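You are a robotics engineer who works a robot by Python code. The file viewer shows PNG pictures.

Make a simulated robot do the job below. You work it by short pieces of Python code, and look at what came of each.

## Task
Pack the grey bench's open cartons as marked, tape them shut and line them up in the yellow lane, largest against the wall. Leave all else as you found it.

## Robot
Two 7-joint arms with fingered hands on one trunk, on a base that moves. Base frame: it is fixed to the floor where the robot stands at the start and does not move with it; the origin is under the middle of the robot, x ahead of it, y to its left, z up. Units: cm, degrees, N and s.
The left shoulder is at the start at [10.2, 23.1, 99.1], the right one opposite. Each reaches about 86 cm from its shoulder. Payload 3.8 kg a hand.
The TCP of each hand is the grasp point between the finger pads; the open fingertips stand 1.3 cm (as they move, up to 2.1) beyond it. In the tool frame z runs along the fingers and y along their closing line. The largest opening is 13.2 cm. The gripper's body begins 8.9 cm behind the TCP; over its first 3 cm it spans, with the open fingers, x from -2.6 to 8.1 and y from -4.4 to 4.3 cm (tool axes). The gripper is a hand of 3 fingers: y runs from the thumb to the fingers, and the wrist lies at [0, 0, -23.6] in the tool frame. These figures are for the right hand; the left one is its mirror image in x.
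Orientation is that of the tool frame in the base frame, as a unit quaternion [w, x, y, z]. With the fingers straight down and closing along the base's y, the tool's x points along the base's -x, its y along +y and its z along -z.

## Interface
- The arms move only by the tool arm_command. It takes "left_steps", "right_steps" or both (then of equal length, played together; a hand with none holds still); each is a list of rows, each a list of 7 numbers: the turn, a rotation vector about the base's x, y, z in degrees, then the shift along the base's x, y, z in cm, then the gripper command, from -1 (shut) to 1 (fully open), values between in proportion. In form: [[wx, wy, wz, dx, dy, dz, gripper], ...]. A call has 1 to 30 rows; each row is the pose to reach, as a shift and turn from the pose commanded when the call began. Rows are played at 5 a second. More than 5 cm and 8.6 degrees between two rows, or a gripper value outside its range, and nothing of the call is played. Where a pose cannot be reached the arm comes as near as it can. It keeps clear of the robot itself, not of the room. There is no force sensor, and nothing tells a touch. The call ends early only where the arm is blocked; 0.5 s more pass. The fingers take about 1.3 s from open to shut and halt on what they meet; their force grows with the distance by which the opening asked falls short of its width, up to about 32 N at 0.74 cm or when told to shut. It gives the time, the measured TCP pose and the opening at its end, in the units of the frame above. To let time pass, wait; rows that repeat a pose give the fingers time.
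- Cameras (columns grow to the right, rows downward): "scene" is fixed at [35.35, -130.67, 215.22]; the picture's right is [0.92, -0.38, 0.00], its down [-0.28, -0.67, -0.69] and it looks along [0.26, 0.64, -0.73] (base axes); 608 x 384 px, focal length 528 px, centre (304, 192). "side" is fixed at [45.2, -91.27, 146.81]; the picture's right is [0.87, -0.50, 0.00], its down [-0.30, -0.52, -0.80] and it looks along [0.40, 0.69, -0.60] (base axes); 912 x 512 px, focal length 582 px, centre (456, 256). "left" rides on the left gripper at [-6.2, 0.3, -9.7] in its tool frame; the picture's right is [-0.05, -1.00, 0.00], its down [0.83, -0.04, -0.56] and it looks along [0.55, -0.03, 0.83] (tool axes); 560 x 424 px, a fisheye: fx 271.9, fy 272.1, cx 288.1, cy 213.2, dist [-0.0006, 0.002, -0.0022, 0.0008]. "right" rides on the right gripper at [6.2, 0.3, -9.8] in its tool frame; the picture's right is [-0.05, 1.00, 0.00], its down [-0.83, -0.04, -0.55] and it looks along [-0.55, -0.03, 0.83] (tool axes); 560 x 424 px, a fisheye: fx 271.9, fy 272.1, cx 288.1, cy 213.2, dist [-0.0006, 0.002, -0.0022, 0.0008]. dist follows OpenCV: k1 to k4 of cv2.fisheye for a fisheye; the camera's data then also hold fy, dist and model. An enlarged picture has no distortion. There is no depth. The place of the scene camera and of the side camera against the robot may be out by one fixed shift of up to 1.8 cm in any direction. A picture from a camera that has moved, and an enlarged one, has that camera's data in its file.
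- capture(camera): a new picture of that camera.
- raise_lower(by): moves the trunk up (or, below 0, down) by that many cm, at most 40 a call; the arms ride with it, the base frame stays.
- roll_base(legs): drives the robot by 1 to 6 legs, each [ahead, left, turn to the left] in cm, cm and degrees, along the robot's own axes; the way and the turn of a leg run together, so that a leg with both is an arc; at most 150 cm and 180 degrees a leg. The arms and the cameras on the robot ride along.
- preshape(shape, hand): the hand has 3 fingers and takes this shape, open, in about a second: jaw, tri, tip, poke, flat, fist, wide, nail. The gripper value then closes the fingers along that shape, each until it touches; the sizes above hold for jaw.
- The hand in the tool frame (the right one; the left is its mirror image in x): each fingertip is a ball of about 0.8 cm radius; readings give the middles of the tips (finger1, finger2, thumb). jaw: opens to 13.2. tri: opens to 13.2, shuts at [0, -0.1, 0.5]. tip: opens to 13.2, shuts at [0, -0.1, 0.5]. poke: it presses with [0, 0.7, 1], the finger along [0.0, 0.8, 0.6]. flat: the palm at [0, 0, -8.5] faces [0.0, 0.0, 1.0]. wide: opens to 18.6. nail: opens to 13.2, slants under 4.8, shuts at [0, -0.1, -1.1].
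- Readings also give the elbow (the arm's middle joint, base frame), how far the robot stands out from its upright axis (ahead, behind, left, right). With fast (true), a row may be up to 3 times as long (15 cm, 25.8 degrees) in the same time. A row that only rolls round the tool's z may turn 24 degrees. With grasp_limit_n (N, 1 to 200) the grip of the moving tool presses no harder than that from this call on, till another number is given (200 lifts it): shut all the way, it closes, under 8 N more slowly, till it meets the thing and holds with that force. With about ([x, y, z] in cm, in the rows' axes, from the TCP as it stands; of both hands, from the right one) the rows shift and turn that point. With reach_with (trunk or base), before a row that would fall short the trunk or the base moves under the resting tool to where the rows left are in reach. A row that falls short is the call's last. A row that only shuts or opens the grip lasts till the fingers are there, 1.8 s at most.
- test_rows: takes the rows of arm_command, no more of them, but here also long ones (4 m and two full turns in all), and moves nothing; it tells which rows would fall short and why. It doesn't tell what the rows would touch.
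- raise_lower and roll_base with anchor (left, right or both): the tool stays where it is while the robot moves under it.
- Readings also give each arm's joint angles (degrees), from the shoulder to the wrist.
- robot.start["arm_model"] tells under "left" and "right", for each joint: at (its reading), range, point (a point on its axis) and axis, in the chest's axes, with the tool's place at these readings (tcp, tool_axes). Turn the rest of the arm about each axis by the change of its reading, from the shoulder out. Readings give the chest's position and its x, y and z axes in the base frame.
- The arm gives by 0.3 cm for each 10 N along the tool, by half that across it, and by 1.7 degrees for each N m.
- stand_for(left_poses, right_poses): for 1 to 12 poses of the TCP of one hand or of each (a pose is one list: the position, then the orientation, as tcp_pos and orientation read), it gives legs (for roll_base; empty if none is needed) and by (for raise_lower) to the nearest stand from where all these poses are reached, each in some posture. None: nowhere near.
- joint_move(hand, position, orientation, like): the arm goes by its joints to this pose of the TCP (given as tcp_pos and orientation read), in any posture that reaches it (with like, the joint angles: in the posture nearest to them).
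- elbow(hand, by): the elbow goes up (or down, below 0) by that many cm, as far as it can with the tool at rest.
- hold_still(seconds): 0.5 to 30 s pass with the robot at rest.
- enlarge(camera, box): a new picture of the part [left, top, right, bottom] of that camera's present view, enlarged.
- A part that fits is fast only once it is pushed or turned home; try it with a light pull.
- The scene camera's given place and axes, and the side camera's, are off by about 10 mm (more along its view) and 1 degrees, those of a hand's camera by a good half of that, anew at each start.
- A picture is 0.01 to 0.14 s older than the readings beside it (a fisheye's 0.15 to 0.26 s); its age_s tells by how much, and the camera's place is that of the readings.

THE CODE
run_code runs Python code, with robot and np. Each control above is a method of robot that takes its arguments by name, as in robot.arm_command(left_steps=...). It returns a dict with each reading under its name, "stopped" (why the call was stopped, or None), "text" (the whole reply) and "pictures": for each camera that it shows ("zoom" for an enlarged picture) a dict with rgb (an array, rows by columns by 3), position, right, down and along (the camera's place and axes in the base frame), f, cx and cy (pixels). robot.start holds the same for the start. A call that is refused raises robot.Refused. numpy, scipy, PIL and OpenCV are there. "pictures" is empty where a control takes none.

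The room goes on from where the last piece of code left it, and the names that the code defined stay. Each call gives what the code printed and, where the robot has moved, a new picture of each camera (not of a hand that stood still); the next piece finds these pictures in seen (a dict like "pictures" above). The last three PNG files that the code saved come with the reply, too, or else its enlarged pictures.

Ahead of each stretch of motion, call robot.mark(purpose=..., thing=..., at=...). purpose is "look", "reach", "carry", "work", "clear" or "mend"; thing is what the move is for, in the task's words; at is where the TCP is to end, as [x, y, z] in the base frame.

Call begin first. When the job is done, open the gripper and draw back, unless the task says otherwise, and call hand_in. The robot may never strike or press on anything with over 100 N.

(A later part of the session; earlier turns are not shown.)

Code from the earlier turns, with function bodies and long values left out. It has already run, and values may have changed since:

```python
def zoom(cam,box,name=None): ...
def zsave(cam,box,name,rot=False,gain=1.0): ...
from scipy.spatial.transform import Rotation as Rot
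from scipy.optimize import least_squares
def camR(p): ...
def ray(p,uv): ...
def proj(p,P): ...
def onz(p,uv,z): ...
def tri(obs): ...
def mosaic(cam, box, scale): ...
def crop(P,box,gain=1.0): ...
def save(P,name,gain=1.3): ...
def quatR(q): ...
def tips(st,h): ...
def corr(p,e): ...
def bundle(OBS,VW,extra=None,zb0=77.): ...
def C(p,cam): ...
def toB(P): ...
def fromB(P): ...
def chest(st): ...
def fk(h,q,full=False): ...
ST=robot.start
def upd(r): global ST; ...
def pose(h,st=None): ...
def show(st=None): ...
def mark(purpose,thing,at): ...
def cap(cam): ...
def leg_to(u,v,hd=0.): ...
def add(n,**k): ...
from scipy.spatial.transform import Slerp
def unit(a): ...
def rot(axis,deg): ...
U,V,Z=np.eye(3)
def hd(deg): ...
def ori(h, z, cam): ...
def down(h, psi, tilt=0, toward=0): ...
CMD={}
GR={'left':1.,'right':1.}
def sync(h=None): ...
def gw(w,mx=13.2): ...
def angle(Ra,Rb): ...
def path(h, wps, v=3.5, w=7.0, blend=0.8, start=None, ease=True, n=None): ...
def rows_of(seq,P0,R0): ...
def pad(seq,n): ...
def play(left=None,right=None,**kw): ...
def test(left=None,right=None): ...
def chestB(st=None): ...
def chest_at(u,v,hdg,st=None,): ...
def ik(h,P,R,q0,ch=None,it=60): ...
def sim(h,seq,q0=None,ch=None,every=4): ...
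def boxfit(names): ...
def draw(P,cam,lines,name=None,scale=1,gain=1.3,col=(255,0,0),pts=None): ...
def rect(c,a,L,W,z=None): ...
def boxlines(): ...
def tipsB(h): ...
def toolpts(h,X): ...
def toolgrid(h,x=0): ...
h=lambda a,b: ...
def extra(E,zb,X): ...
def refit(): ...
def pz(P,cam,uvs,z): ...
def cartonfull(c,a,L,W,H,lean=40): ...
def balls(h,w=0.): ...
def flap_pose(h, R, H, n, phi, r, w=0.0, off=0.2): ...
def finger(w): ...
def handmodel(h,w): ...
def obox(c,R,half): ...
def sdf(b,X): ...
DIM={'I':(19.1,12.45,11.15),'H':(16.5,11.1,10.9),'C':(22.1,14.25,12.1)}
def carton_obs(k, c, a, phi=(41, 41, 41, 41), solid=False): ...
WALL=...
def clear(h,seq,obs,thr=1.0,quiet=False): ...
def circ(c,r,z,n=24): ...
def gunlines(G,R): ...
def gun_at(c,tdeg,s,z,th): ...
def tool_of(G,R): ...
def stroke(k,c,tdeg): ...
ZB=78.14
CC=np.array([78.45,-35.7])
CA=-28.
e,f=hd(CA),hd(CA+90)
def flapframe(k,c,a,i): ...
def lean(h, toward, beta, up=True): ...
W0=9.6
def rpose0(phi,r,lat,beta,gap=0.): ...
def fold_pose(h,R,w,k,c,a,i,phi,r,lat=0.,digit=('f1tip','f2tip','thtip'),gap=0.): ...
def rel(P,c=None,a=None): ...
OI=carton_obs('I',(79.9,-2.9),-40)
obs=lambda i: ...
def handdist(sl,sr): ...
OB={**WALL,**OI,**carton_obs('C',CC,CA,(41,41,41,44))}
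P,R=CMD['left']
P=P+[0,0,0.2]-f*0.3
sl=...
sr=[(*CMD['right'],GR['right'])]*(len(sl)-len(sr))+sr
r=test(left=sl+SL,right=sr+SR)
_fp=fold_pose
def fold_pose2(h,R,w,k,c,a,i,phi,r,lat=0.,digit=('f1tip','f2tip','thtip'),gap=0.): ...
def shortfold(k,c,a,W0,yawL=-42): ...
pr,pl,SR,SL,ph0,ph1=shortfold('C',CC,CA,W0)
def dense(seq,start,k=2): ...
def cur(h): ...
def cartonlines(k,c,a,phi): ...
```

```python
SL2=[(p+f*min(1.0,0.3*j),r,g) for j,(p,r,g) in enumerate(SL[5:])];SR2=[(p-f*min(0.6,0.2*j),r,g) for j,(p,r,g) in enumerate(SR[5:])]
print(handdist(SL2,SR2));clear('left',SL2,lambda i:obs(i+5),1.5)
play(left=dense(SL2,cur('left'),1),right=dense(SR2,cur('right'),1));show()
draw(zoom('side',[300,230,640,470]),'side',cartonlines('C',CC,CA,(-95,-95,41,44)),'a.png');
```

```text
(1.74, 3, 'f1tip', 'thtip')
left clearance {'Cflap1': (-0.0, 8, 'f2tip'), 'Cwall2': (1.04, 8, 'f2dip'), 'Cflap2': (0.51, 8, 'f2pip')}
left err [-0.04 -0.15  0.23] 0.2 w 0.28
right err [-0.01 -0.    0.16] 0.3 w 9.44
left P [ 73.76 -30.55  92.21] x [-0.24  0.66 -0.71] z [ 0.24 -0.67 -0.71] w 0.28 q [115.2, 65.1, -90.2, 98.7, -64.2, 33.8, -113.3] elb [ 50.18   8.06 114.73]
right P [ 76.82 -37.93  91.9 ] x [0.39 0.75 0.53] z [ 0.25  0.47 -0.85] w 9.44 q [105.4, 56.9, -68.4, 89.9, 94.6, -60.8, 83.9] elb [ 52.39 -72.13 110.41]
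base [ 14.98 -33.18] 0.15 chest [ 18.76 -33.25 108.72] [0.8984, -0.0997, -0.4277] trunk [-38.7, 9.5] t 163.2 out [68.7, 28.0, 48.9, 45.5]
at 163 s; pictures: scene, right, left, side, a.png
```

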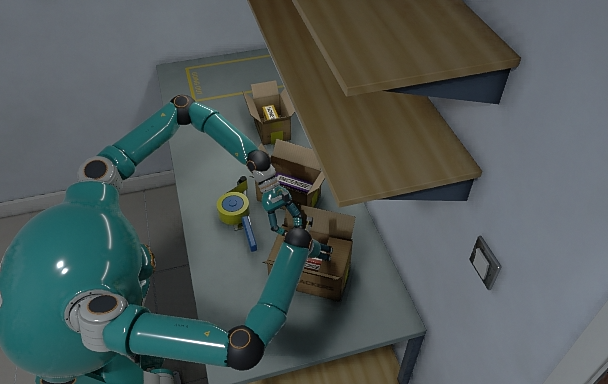

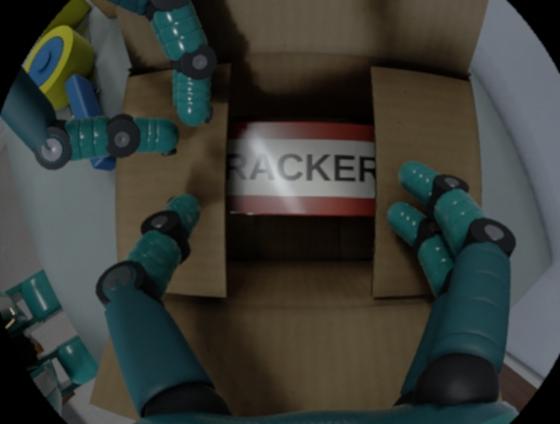

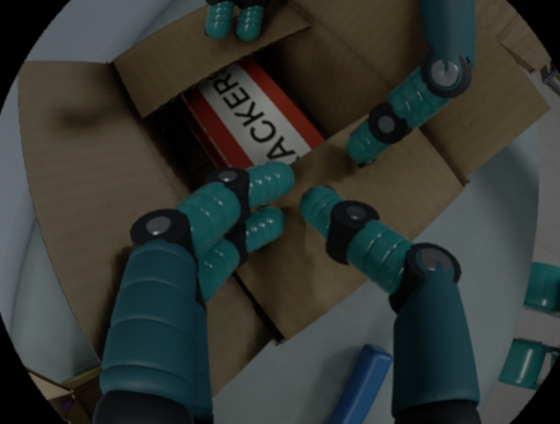

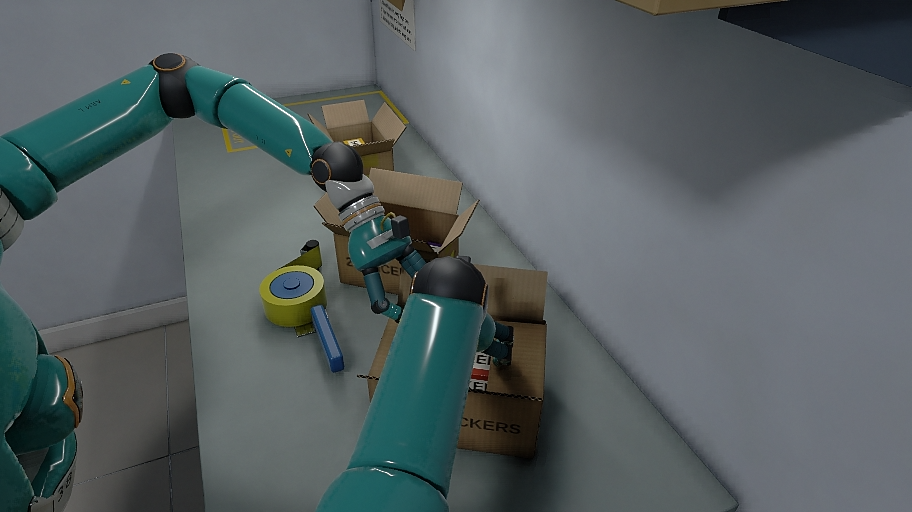

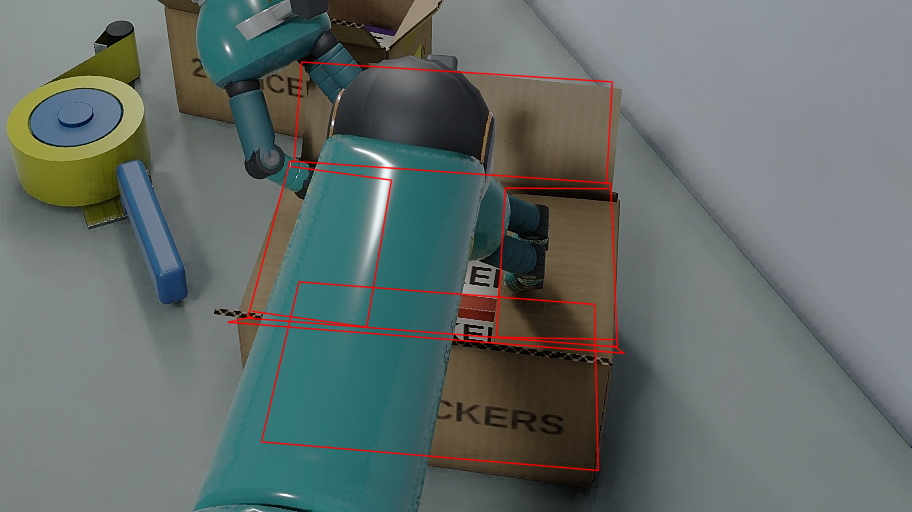

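```python
def feat(k,c,a,phi,n):
    # 'b+-': bottom corner (sign along e, sign along f); 't+-': rim corner; 'f0+': flap tip corner
    L,W,H=DIM[k];e,f=hd(a),hd(a+90);sg={'+':1,'-':-1,'0':0}
    if n[0] in 'bt': return np.array([c[0],c[1],ZB+(H if n[0]=='t' else 0)])+e*sg[n[1]]*L/2+f*sg[n[2]]*W/2
    i=int(n[1]);Hh,nn,t=flapframe(k,c,a,i);ln=(W/2-.55,W/2-.55,L/2-.3,L/2-.3)[i];p=np.radians(phi[i])
    return Hh+t*sg[n[2]]*ln+(nn*np.sin(p)+Z*np.cos(p))*(W/2-0.12)
def fitcarton(k,c,a,phi,obs):
    # obs: (picture, camera, {feature: pixel})
    def f_(x):
        r=[]
        for P,cam,d in obs:
            cc=C(P,cam)
            for n,uv in d.items():
                X=feat(k,x[:2],x[2],x[3:],n);o,dd=ray(cc,uv);v=fromB(X)-o
                r+=list(np.cross(v,dd)*(1 if cam in('left','right') else 0.5))
        return np.r_[r,(x[3:]-np.array(phi))*0.002]
    s=least_squares(f_,np.r_[c[:2],a,phi],loss='soft_l1',f_scale=0.3)
    print('fit',s.x,'rms %.2f'%np.sqrt(np.mean(s.fun**2)));return s.x[:2],s.x[2],s.x[3:]
Zs=zoom('side',[300,230,640,470]);R15=cap('right');L15=cap('left')
CC,CA,PH=fitcarton('C',CC,CA,(-92,-92,41,44),[(Zs,'side',{'b+-':(592,485),'f2+':(621,89),'t++':(619,194),'f3-':(214,311),'f3+':(612,364)}),(R15,'right',{'f0+':(371,67),'f0-':(373,298),'f1+':(230,63),'f1-':(226,296),'t++':(470,78),'t-+':(130,70)}),(L15,'left',{'t-+':(277,342),'t--':(467,183),'t++':(110,63),'f2+':(20,62),'f3-':(549,104)})])
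e,f=hd(CA),hd(CA+90)
mark('clear','end flaps of the crackers carton',CMD['right'][0]+[0,0,2.8])
sl=path('left',[(CMD['left'][0]+[0,0,3]-e*0.5,None,None),(CMD['left'][0]+[0,0,8]+f*1.5,None,None)],v=2.5)
sr=path('right',[(CMD['right'][0]+[0,0,2.9],None,None)],n=len(sl))
play(left=sl,right=sr);show()
```

```text
fit [ 78.02 -36.43 -31.64 -90.05 -88.91  41.02  38.83] rms 0.10
left err [ 0.05 -0.18  0.05] 0.4 w 0.19
right err [-0.05 -0.06 -0.06] 0.1 w 9.63
left P [ 74.64 -29.3  100.03] x [-0.24  0.66 -0.71] z [ 0.24 -0.67 -0.71] w 0.19 q [121.3, 67.7, -86.6, 95.5, -57.6, 43.4, -115.2] elb [ 48.52   8.16 117.97]
right P [ 76.77 -37.98  94.58] x [0.4  0.75 0.53] z [ 0.25  0.47 -0.85] w 9.63 q [107.6, 57.4, -66.9, 89.5, 96.4, -63.8, 84.2] elb [ 52.13 -71.69 111.52]
base [ 14.98 -33.18] 0.15 chest [ 18.8  -33.25 108.71] [0.8982, -0.0996, -0.4282] trunk [-38.7, 9.5] t 165.4 out [68.6, 28.0, 49.2, 45.5]
at 165 s; pictures: scene, right, left, side, 207_zoom.png
```

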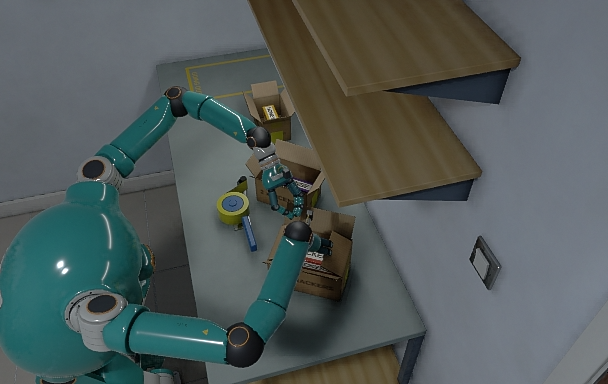

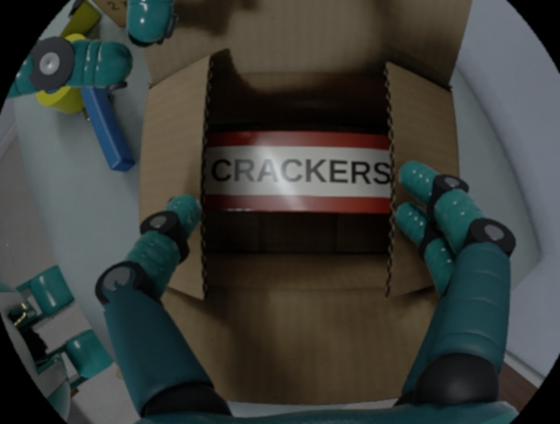

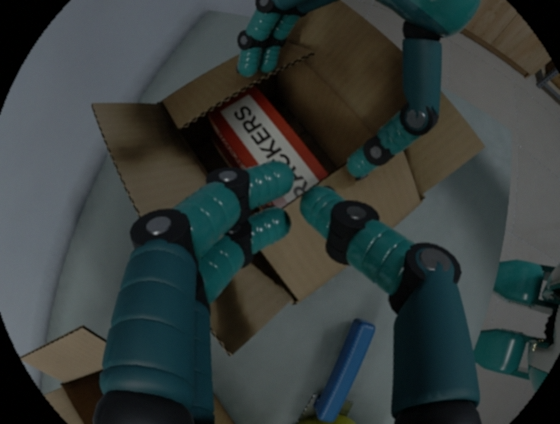

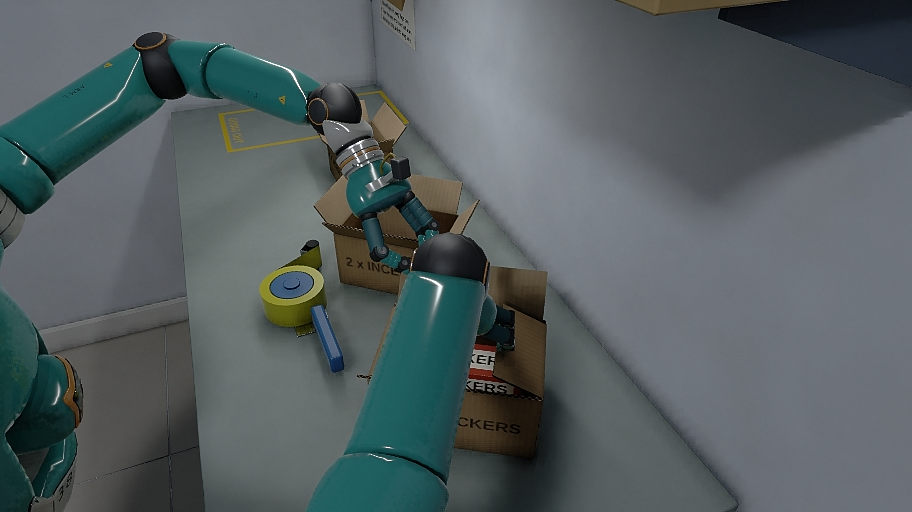

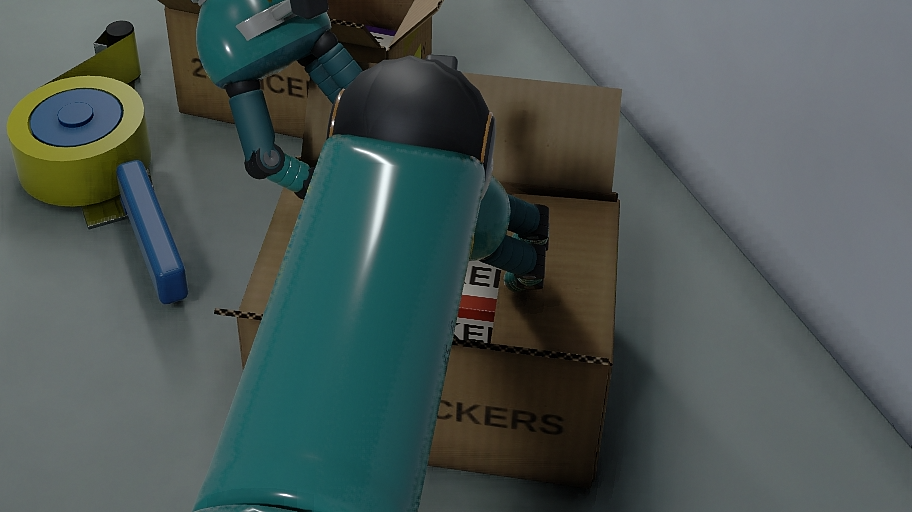

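```python
R16=cap('right');L16=cap('left')
_,_,PH=fitcarton('C',CC,CA,(-65,-65,41,39),[(R16,'right',{'f0+':(386,64),'f0-':(389,296),'f1+':(210,55),'f1-':(205,299),'t++':(453,88),'t-+':(149,88)}),(L16,'left',{'t-+':(296,303),'t--':(423,199),'t++':(161,103),'f2+':(92,104),'f3-':(483,147),'f2-':(229,354),'f0+':(180,128),'f0-':(313,53)})])
O=carton_obs('C',CC,CA,PH)
print(sdf(O['Cflap0'],tipsB('right'))-0.8,sdf(O['Cflap1'],tipsB('right'))-0.8)
save(zoom('left',[215,15,325,100]),'a.png',1.6);save(zoom('left',[310,115,420,215]),'b.png',1.6)
```

```text
fit [ 78.04 -36.44 -31.82 -64.21 -57.11  43.02  42.26] rms 0.10
[ 0.69 -0.4   9.72] [ 9.35  9.44 -0.27]
at 165 s; pictures: a.png, b.png
```

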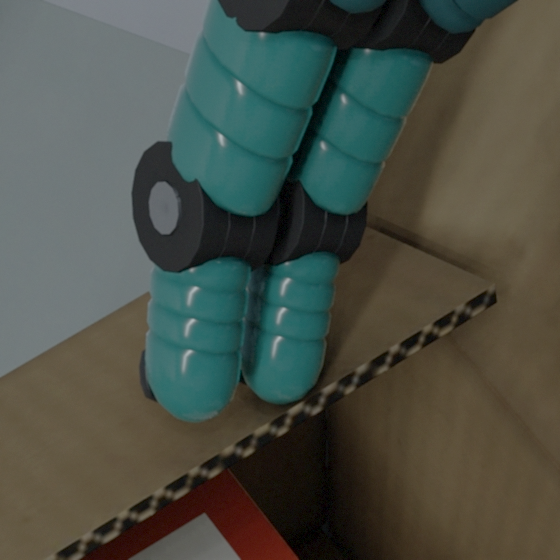

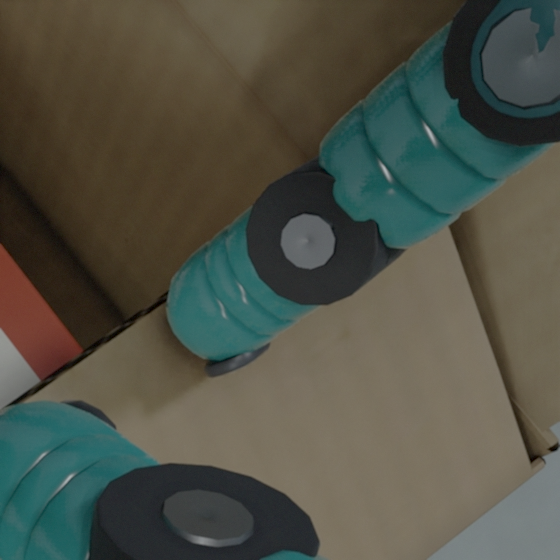

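```python
def at(c,a,x,y,z): return np.array([c[0],c[1],0])+hd(a)*x+hd(a+90)*y+Z*z
def digit(h,R,w,n): nm,X,r=handmodel(h,w);return R@X[nm.index(n)]
def level(h,R,w):
    # roll about the finger axis until thumb and lower finger are equally low
    best=min(np.arange(-25,25,0.25),key=lambda t:abs((digit(h,R@rot(Z,t),w,'thtip')-digit(h,R@rot(Z,t),w,'f2tip'))[2]))
    return R@rot(Z,best)
def pin(k,c,a,W0,lat=-3.2,press=0.35):
    R=level('right',lean('right',a+90,32),W0);d=digit('right',R,W0,'f2tip')
    return at(c,a,0,lat,ZB+DIM[k][2]-0.05+0.8-press-d[2]),R,gw(W0)
def longfoldL(k,c,a,hd0=-42,hd1=-48,x0=-1.,x1=-3.5,press=0.35):
    F=DIM[k][1]/2;ph=[42,31,19,7,-6,-20,-34,-48,-61,-72,-82,-90];S=[]
    for p in ph:
        R=lean('left',a+np.interp(p,[-90,42],[hd1,hd0]),np.interp(p,[-90,0,42],[45,52,55]))
        S.append((fold_pose2('left',R,0.3,k,c,a,2,p,np.interp(p,[-90,-30,0,42],[F-2.6,F-1.8,F-1.6,F-0.6]),np.interp(p,[-90,0],[x1,x0])),R,gw(0.3)))
    R=S[-1][1];d=digit('left',R,0.3,'f2tip')
    S[-1]=(at(c,a,x1,2.5,ZB+DIM[k][2]+0.25+0.8)-d,R,gw(0.3));S.append((S[-1][0]-Z*press,R,gw(0.3)));ph.append(-90)
    return (S[0][0]+hd(a+90)*1.5,*S[0][1:]),S,ph
PR=pin('C',CC,CA,W0)
pl,SL,ph2=longfoldL('C',CC,CA)
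for p,s_ in zip(ph2,SL): print(p,rel(s_[0]))
sr=path('right',[PR],v=1.5)
sl=path('left',[(pl[0]+[0,0,7.5]-f*1.5-e*2,pl[1],None),(pl[0]+[0,0,3]+f*0.3,None,None),pl],v=2.5,blend=0.5)
OB={**WALL,**OI,**carton_obs('C',CC,CA,(-64,-57,42,42))}
clear('left',sl,OB,2);clear('left',SL,lambda i:{**WALL,**OI,**carton_obs('C',CC,CA,(-90,-90,ph2[i],42))},2)
clear('right',[PR]*len(ph2),lambda i:carton_obs('C',CC,CA,(None,None,ph2[i],42)),2)
print(handdist(SL,[PR]*len(SL)),rel(PR[0]))
sim('left',sl+SL,every=5);r=test(left=sl+SL)
```

```text
42 [ 1.54 14.27 94.6 ]
31 [ 1.58 13.18 95.32]
19 [ 1.61 11.81 95.82]
7 [ 1.56 10.38 96.04]
-6 [ 1.18  8.87 96.18]
-20 [ 0.44  7.18 96.23]
-34 [-0.42  5.34 96.05]
-48 [-1.41  3.67 95.64]
-61 [-2.28  2.41 94.69]
-72 [-3.05  1.82 93.79]
-82 [-3.57  1.56 93.01]
-90 [-3.87  1.49 92.48]
-90 [-3.87  1.49 92.13]
left clearance {'Cflap2': (1.49, 9, 'thdip')}
left clearance {'Cflap1': (-0.12, 12, 'f2tip'), 'Cwall2': (1.9, 12, 'f2dip'), 'Cflap2': (-0.25, 12, 'f2tip')}
right clearance {'Cflap2': (0.79, 10, 'f1tip')}
(2.51, 12, 'thdist', 'thtip') [ 0.   -3.2  91.37]
0 [ 75.3 -28.8 100.1] [ 121   68  -86   94  -56   44 -117] err 0.0 0.0 elb [ 49.   9. 118.] reach 46.7
5 [ 85.4 -24.  101.5] [ 111   58  -74   59  -41   59 -149] err 0.0 0.0 elb [ 52.   5. 113.] reach 56.9
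10 [ 86.8 -25.1  94.6] [ 105   52  -73   54  -41   56 -155] err 0.0 0.0 elb [ 53.   3. 109.] reach 58.0
15 [ 82.2 -30.6  96.2] [ 111   54  -79   69  -46   51 -142] err 0.0 0.0 elb [ 53.   4. 112.] reach 54.5
20 [ 75.8 -33.2  93. ] [ 113   57  -85   85  -53   43 -132] err 0.0 0.0 elb [ 52.   5. 113.] reach 49.7
22 [ 75.5 -33.1  92.1] [ 113   57  -86   86  -53   43 -132] err 0.0 0.0 elb [ 52.   5. 113.] reach 49.5
every row is in reach
left fingertips at the last pose, as now bent (base frame): [[72.5, -42.5, 92.7], [72.4, -40.9, 90.9], [70.4, -41.8, 91.9]]
at 165 s; pictures: scene, side
```

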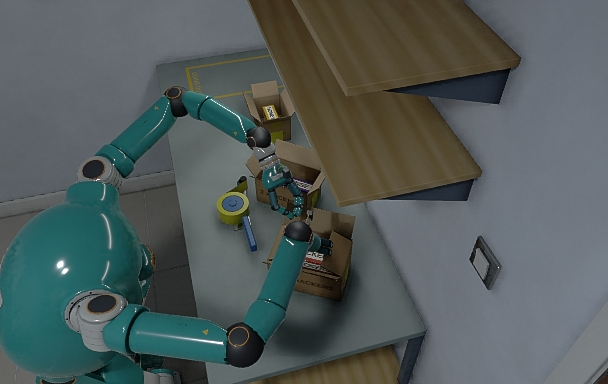

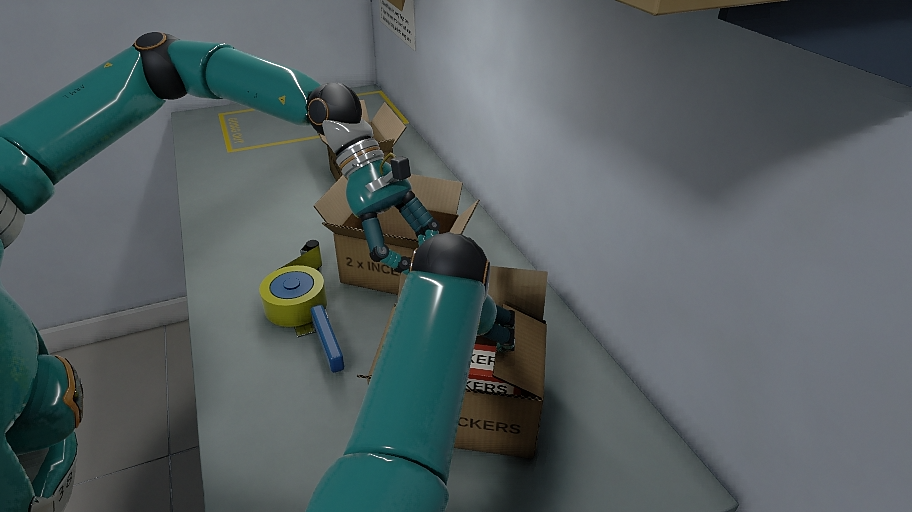

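```python
SL=[(p+f*np.interp(q,[-72,-34],[0.8,0]),r,g) for (p,r,g),q in zip(SL,ph2)]
mark('work','long flap of the crackers carton',SL[-1][0])
play(left=sl+dense(SL[:5],sl[-1])+SL[5:],right=sr);show()
print(ST['left_fingertips'],ST['right_fingertips'],tipsB('left'),tipsB('right'))
draw(zoom('side',[300,230,640,470]),'side',cartonlines('C',CC,CA,(None,None,-90,42)),'a.png');
```

```text
left err [ 0.21 -0.24  0.6 ] 0.4 w 0.2
right err [0.01 0.03 0.42] 0.3 w 9.55
left P [ 76.13 -32.7   92.73] x [-0.13  0.69 -0.71] z [ 0.13 -0.7  -0.7 ] w 0.2 q [113.6, 57.8, -85.9, 84.8, -52.2, 43.5, -133.0] elb [ 52.04   4.89 113.4 ]
right P [ 76.35 -39.13  91.79] x [0.35 0.77 0.53] z [ 0.28  0.45 -0.85] w 9.55 q [105.9, 59.8, -70.0, 93.4, 93.5, -59.3, 82.8] elb [ 51.5  -73.27 110.95]
base [ 14.99 -33.18] 0.15 chest [ 18.82 -33.21 108.68] [0.8975, -0.0996, -0.4296] trunk [-38.7, 9.5] t 171.5 out [68.2, 28.0, 45.6, 46.6]
[[-1.24, 0.99, 0.52], [1.08, 1.04, 0.53], [0.02, -1.15, 0.53]] [[1.24, 5.51, 0.5], [-1.22, 5.5, 0.44], [-0.02, -5.67, 0.45]] [[ 77.33 -33.74  93.25]
 [ 77.09 -32.13  91.59]
 [ 75.07 -33.27  92.34]] [[ 81.85 -40.38  92.32]
 [ 80.96 -42.3   91.07]
 [ 71.39 -36.43  91.09]]
at 171 s; pictures: scene, right, left, side, a.png
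```

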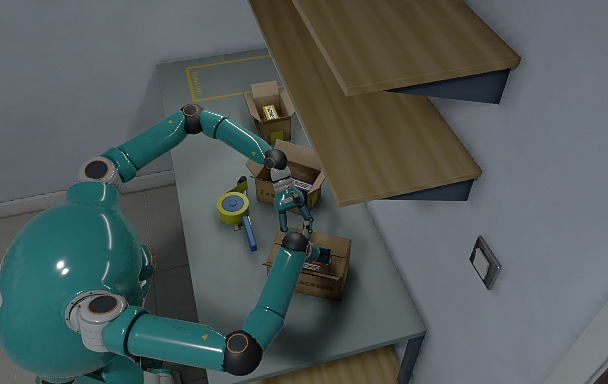

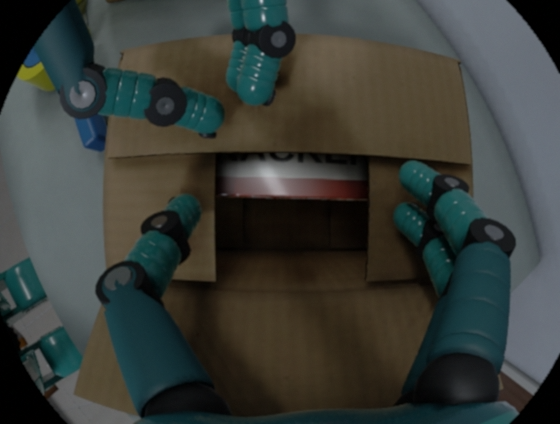

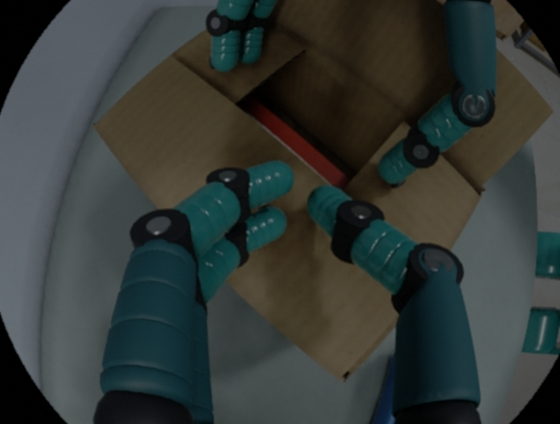

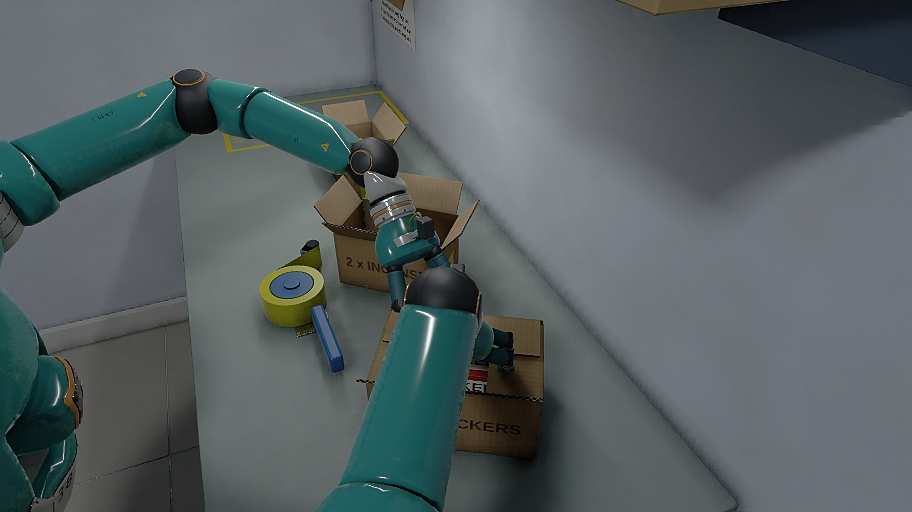

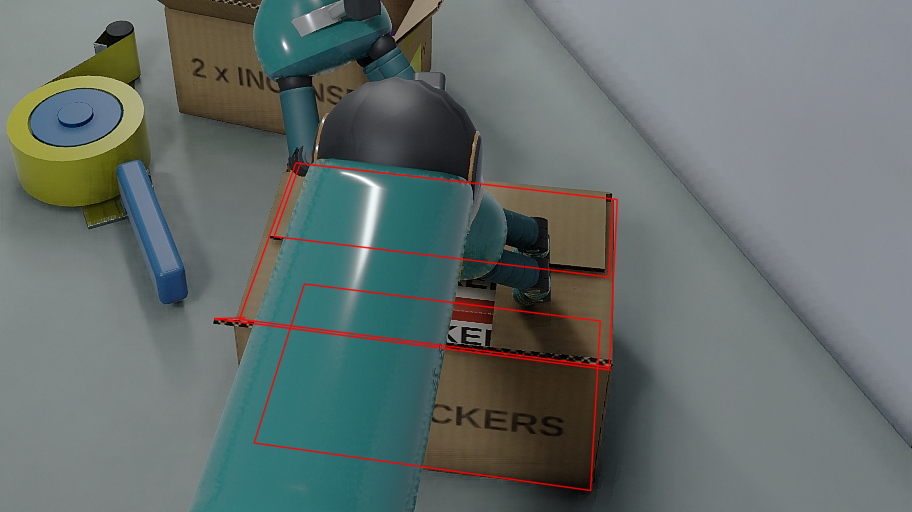

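```python
TOP={'C':90.75,'I':ZB+DIM['I'][2]+0.5,'H':ZB+DIM['H'][2]+0.5}
def longfoldR(k,c,a,x=3.0,w=2.0,press=0.3):
    F=DIM[k][1]/2;ph=[42,31,19,7,-6,-20,-34,-48,-61,-72,-82,-90];S=[]
    for p in ph:
        R=lean('right',a+90,np.interp(p,[-90,0,42],[42,54,60]))
        P=_fp('right',R,w,k,c,a,3,p,np.interp(p,[-90,-30,0,42],[F-2.9,F-2.0,F-1.6,F-0.6]),0.);P=P+hd(a)*(x-rel(P,c,a)[0])
        S.append((P+Z*np.interp(p,[-90,-60],[0.3,0]),R,gw(w)))
    R=S[-1][1];d=digit('right',R,w,'f2tip');q=rel(S[-1][0],c,a)
    S[-1]=(at(c,a,x,min(q[1],-2.3),TOP[k]+0.8-d[2]),R,gw(w));S.append((S[-1][0]-Z*press,R,gw(w)));ph.append(-90)
    return (S[0][0]-hd(a+90)*1.5,*S[0][1:]),S,ph
pr,SR,ph3=longfoldR('C',CC,CA)
for p,s_ in zip(ph3,SR): print(p,rel(s_[0]))
P=CMD['right'][0]
sr=path('right',[(P+[0,0,4],None,None),(at(CC,CA,2,-9,100),pr[1],gw(4)),(pr[0]+[0,0,4.5]-f*0.8,None,gw(2)),pr],v=2.6,blend=0.6)
clear('right',sr,{**WALL,**carton_obs('C',CC,CA,(None,None,-90,42))},2);clear('right',SR,lambda i:carton_obs('C',CC,CA,(None,None,-90,ph3[i])),2)
print(handdist([cur('left')]*len(SR),SR))
sl=[(CMD['left'][0]+[0,0,0.15],CMD['left'][1],GR['left'])]
r=test(right=sr+SR)
if 'every row' in r['text']:
    mark('work','long flap of the crackers carton',SR[-1][0])
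    play(left=sl,right=sr+dense(SR[:4],sr[-1])+SR[4:]);show();print(tipsB('left'),tipsB('right'))
    draw(zoom('side',[300,230,640,470]),'side',cartonlines('C',CC,CA,(None,None,None,None)),'a.png');
```

```text
42 [  3.   -13.16  93.76]
31 [  3.   -12.15  94.51]
19 [  3.   -10.97  95.11]
7 [ 3.   -9.75 95.53]
-6 [ 3.   -8.36 95.94]
-20 [ 3.   -6.69 96.25]
-34 [ 3.   -4.99 95.99]
-48 [ 3.   -3.71 95.25]
-61 [ 3.   -2.98 94.48]
-72 [ 3.   -2.55 93.81]
-82 [ 3.   -2.31 93.17]
-90 [ 3.   -2.3  92.71]
-90 [ 3.   -2.3  92.41]
right clearance {'Cflap2': (1.93, 0, 'f1tip'), 'Cflap3': (1.21, 10, 'f1tip')}
right clearance {'Cflap2': (1.76, 12, 'thtip'), 'Cflap3': (-0.0, 7, 'f2tip')}
(3.57, 12, 'f1tip', 'thdist')
every row is in reach
right fingertips at the last pose, as now bent (base frame): [[79.6, -50.9, 92.8], [78.5, -52.4, 91.3], [70.2, -44.8, 92.1]]
left err [ 0.15 -0.08  0.35] 0.3 w 0.3
right err [0.05 0.04 0.51] 0.5 w 1.88
left P [ 76.08 -32.54  92.63] x [-0.13  0.7  -0.71] z [ 0.13 -0.69 -0.71] w 0.3 q [113.2, 57.6, -86.1, 84.6, -52.2, 43.5, -133.1] elb [ 52.01   4.51 113.39]
right P [ 79.41 -39.92  92.92] x [0.38 0.63 0.67] z [ 0.36  0.57 -0.74] w 1.88 q [100.1, 61.6, -65.3, 91.2, 94.8, -50.5, 81.9] elb [ 50.18 -74.79 109.38]
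base [ 14.99 -33.18] 0.15 chest [ 18.77 -33.33 108.78] [0.8995, -0.0997, -0.4253] trunk [-38.7, 9.5] t 177.8 out [68.7, 28.0, 45.6, 48.5]
[[ 77.27 -33.58  93.14]
 [ 76.95 -31.88  91.47]
 [ 75.05 -33.    92.36]] [[ 81.53 -39.81  93.32]
 [ 80.56 -41.3   91.79]
 [ 77.95 -38.63  92.54]]
at 178 s; pictures: scene, right, side, a.png
```

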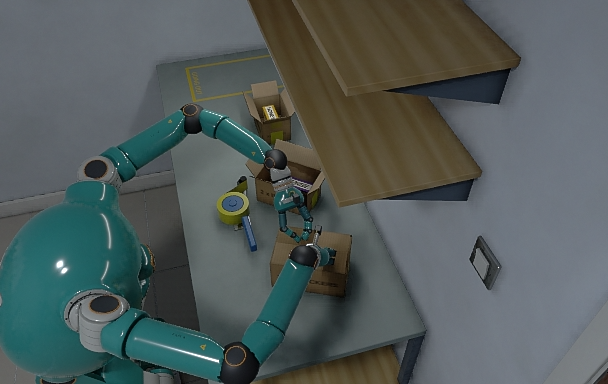

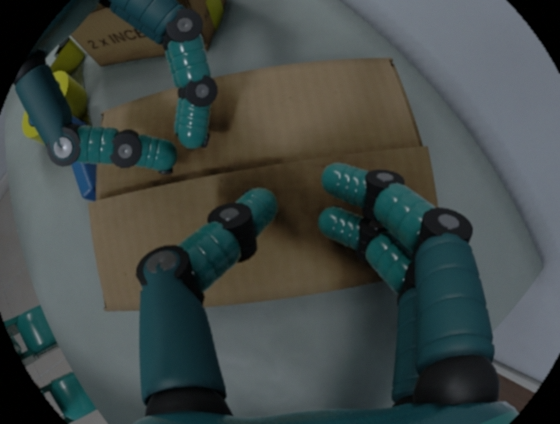

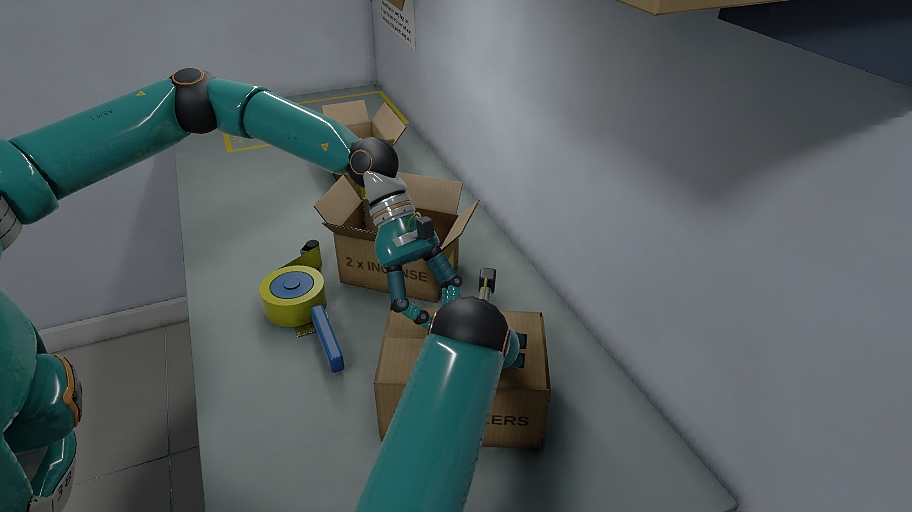

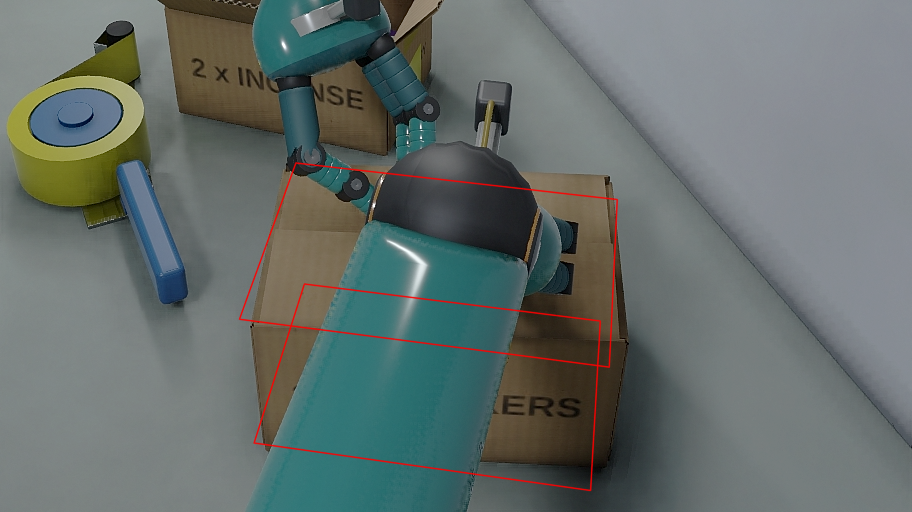

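```python
Zs=zoom('side',[300,230,640,470]);R17=cap('right');L17=cap('left')
save(L17,'a.png');save(zoom('right',[70,150,190,260]),'b.png',1.5);save(zoom('right',[350,100,470,220]),'c.png',1.5)
CC,CA,PH=fitcarton('C',CC,CA,(-90,-90,-90,-90),[(Zs,'side',{'b+-':(605,467),'t++':(609,178),'t+-':(627,340),'t--':(252,325)}),(R17,'right',{'t++':(392,60),'t-+':(103,114),'t--':(105,309)})])
e,f=hd(CA),hd(CA+90)
print([rel(x) for x in tipsB('left')],[rel(x) for x in tipsB('right')])
```

```text
fit [ 78.55 -35.99 -25.6  -90.   -90.   -90.   -90.  ] rms 0.04
[array([-2.19,  1.62, 93.14]), array([-3.22,  3.02, 91.47]), array([-4.44,  1.18, 92.36])] [array([ 4.34, -2.16, 93.32]), array([ 4.1 , -3.92, 91.79]), array([ 0.59, -2.65, 92.54])]
at 178 s; pictures: a.png, b.png, c.png
```

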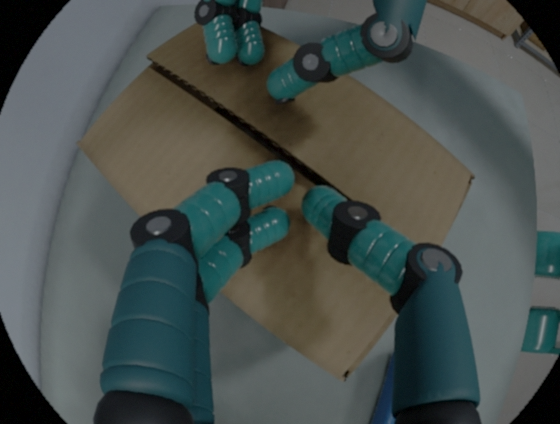

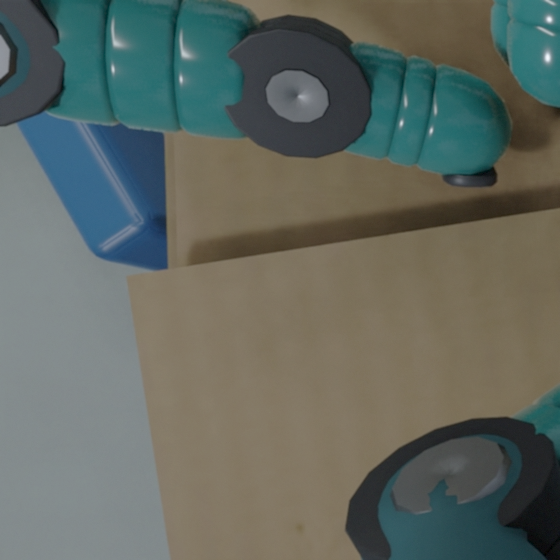

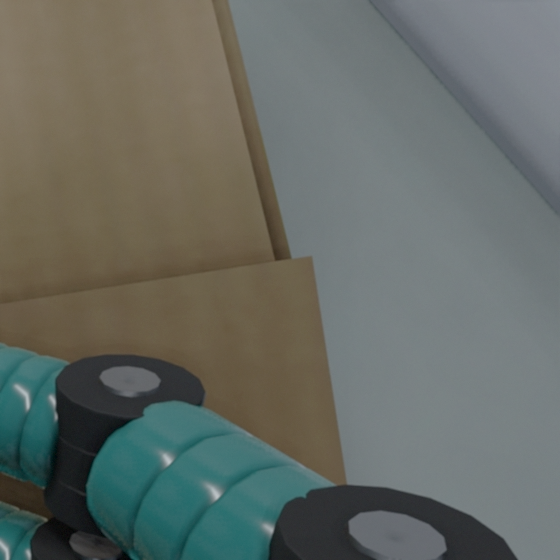

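```python
r=robot.capture(camera='left');print(r['text'][:700])
save(zoom('left',[130,35,230,135]),'a.png',1.6);save(zoom('left',[400,150,490,260]),'b.png',1.6);save(zoom('side',[505,300,565,410]),'c.png',1.5)
print(CMD['right'][0],CMD['left'][0])
```

```text
taken
[ 79.36 -39.96  92.41] [ 75.93 -32.46  92.28]
at 178 s; pictures: a.png, b.png, c.png
```

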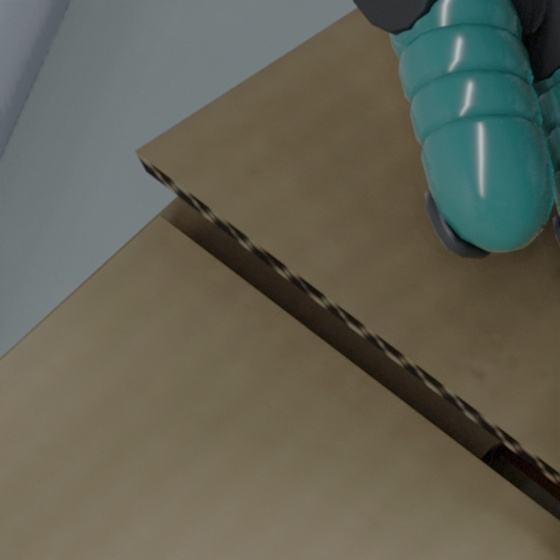

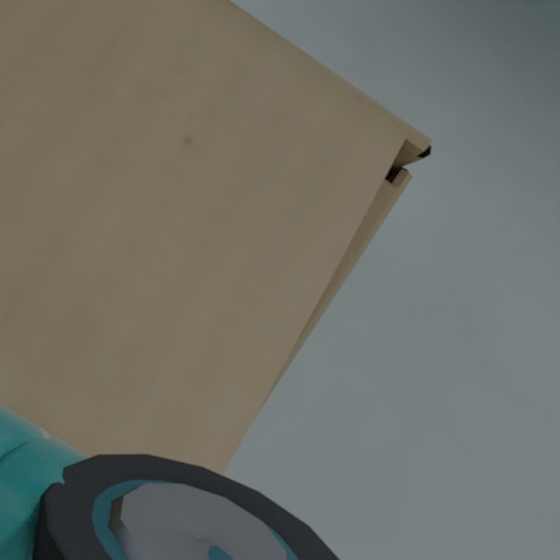

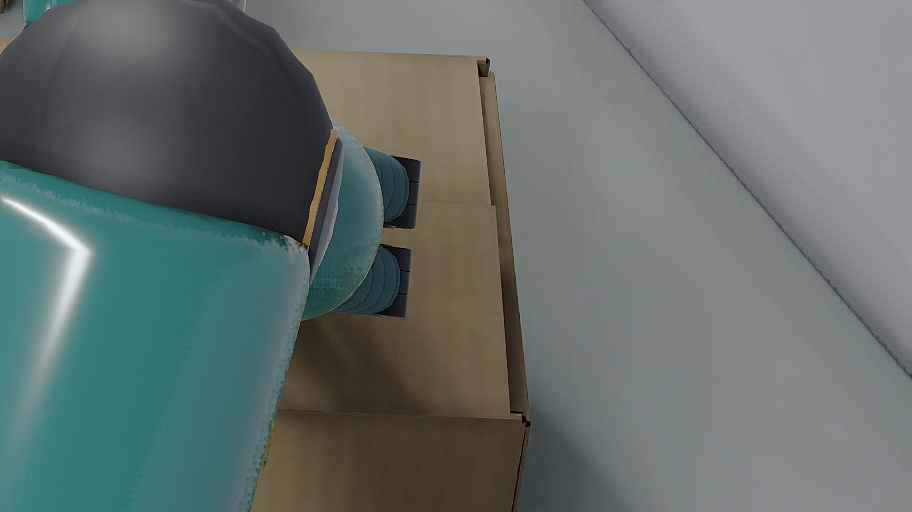

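```python
def straddle(k,c,a,w,P0,R0,w0,press=0.55):
    F0=P0+digit('left',R0,w0,'f2tip');z0=TOP[k]+0.8
    S=[]
    for ww,t in ((w0+1.2,1),(w0+2.6,2),(w0+4,3),(w,3),(w,3)):
        ww=min(ww,w);Rr=max((R0@rot(Z,s*t) for s in (1,-1)),key=lambda R:(digit('left',R,ww,'thtip')-digit('left',R,ww,'f2tip'))[2])
        S.append((np.array([F0[0],F0[1],z0-0.15])-digit('left',Rr,ww,'f2tip'),Rr,gw(ww)))
    R1=level('left',R0,w)
    S+=dense([(np.array([F0[0],F0[1],z0-press])-digit('left',R1,w,'f2tip'),R1,gw(w))],S[-1],4)
    return S
WS=5.7
sl=straddle('C',CC,CA,WS,*CMD['left'],0.3)
for P,R,g in sl: print(rel(P+digit('left',R,(g+1)*6.6,'f2tip')),rel(P+digit('left',R,(g+1)*6.6,'thtip')))
sr=path('right',[(CMD['right'][0]+f*0.4-Z*0.45,None,None)],n=2)
print(handdist(sl,pad(sr,len(sl))))
mark('work','long flaps of the crackers carton',sl[-1][0])
play(left=sl,right=sr);show();print([rel(x) for x in tipsB('left')],[rel(x) for x in tipsB('right')])
```

```text
[-3.42  3.02 91.4 ] [-5.4   0.49 92.29]
[-3.42  3.02 91.4 ] [-6.47 -0.38 92.36]
[-3.42  3.02 91.4 ] [-7.52 -1.27 92.47]
[-3.42  3.02 91.4 ] [-8.62 -2.13 92.52]
[-3.42  3.02 91.4 ] [-8.62 -2.13 92.52]
[-3.41  3.03 91.3 ] [-8.83 -1.94 92.14]
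[-3.41  3.03 91.2 ] [-9.03 -1.74 91.76]
[-3.41  3.03 91.1 ] [-9.22 -1.54 91.38]
[-3.42  3.02 91.  ] [-9.41 -1.33 91.01]
(3.04, 8, 'f1tip', 'thdip')
left err [ 0.04 -0.25  0.54] 0.3 w 5.86
right err [-0.13 -0.02  0.54] 0.5 w 1.93
left P [ 73.09 -32.8   92.3 ] x [ 0.03  0.71 -0.7 ] z [ 0.13 -0.7  -0.7 ] w 5.86 q [112.3, 60.8, -85.5, 93.0, -57.0, 40.3, -136.4] elb [ 51.26   6.38 113.61]
right P [ 79.41 -39.62  92.5 ] x [0.39 0.63 0.67] z [ 0.36  0.57 -0.74] w 1.93 q [99.9, 61.0, -65.6, 90.8, 94.3, -50.2, 82.1] elb [ 50.44 -74.63 108.87]
base [ 14.98 -33.18] 0.15 chest [ 18.77 -33.31 108.83] [0.8998, -0.0999, -0.4247] trunk [-38.7, 9.5] t 180.1 out [68.8, 28.0, 47.1, 48.2]
[array([-2.64,  1.19, 93.16]), array([-2.85,  3.  , 91.59]), array([-9.3 , -1.53, 91.55])] [array([ 4.21, -1.9 , 92.89]), array([ 4.05, -3.7 , 91.32]), array([ 0.46, -2.37, 92.12])]
at 180 s; pictures: scene, right, left, side
```

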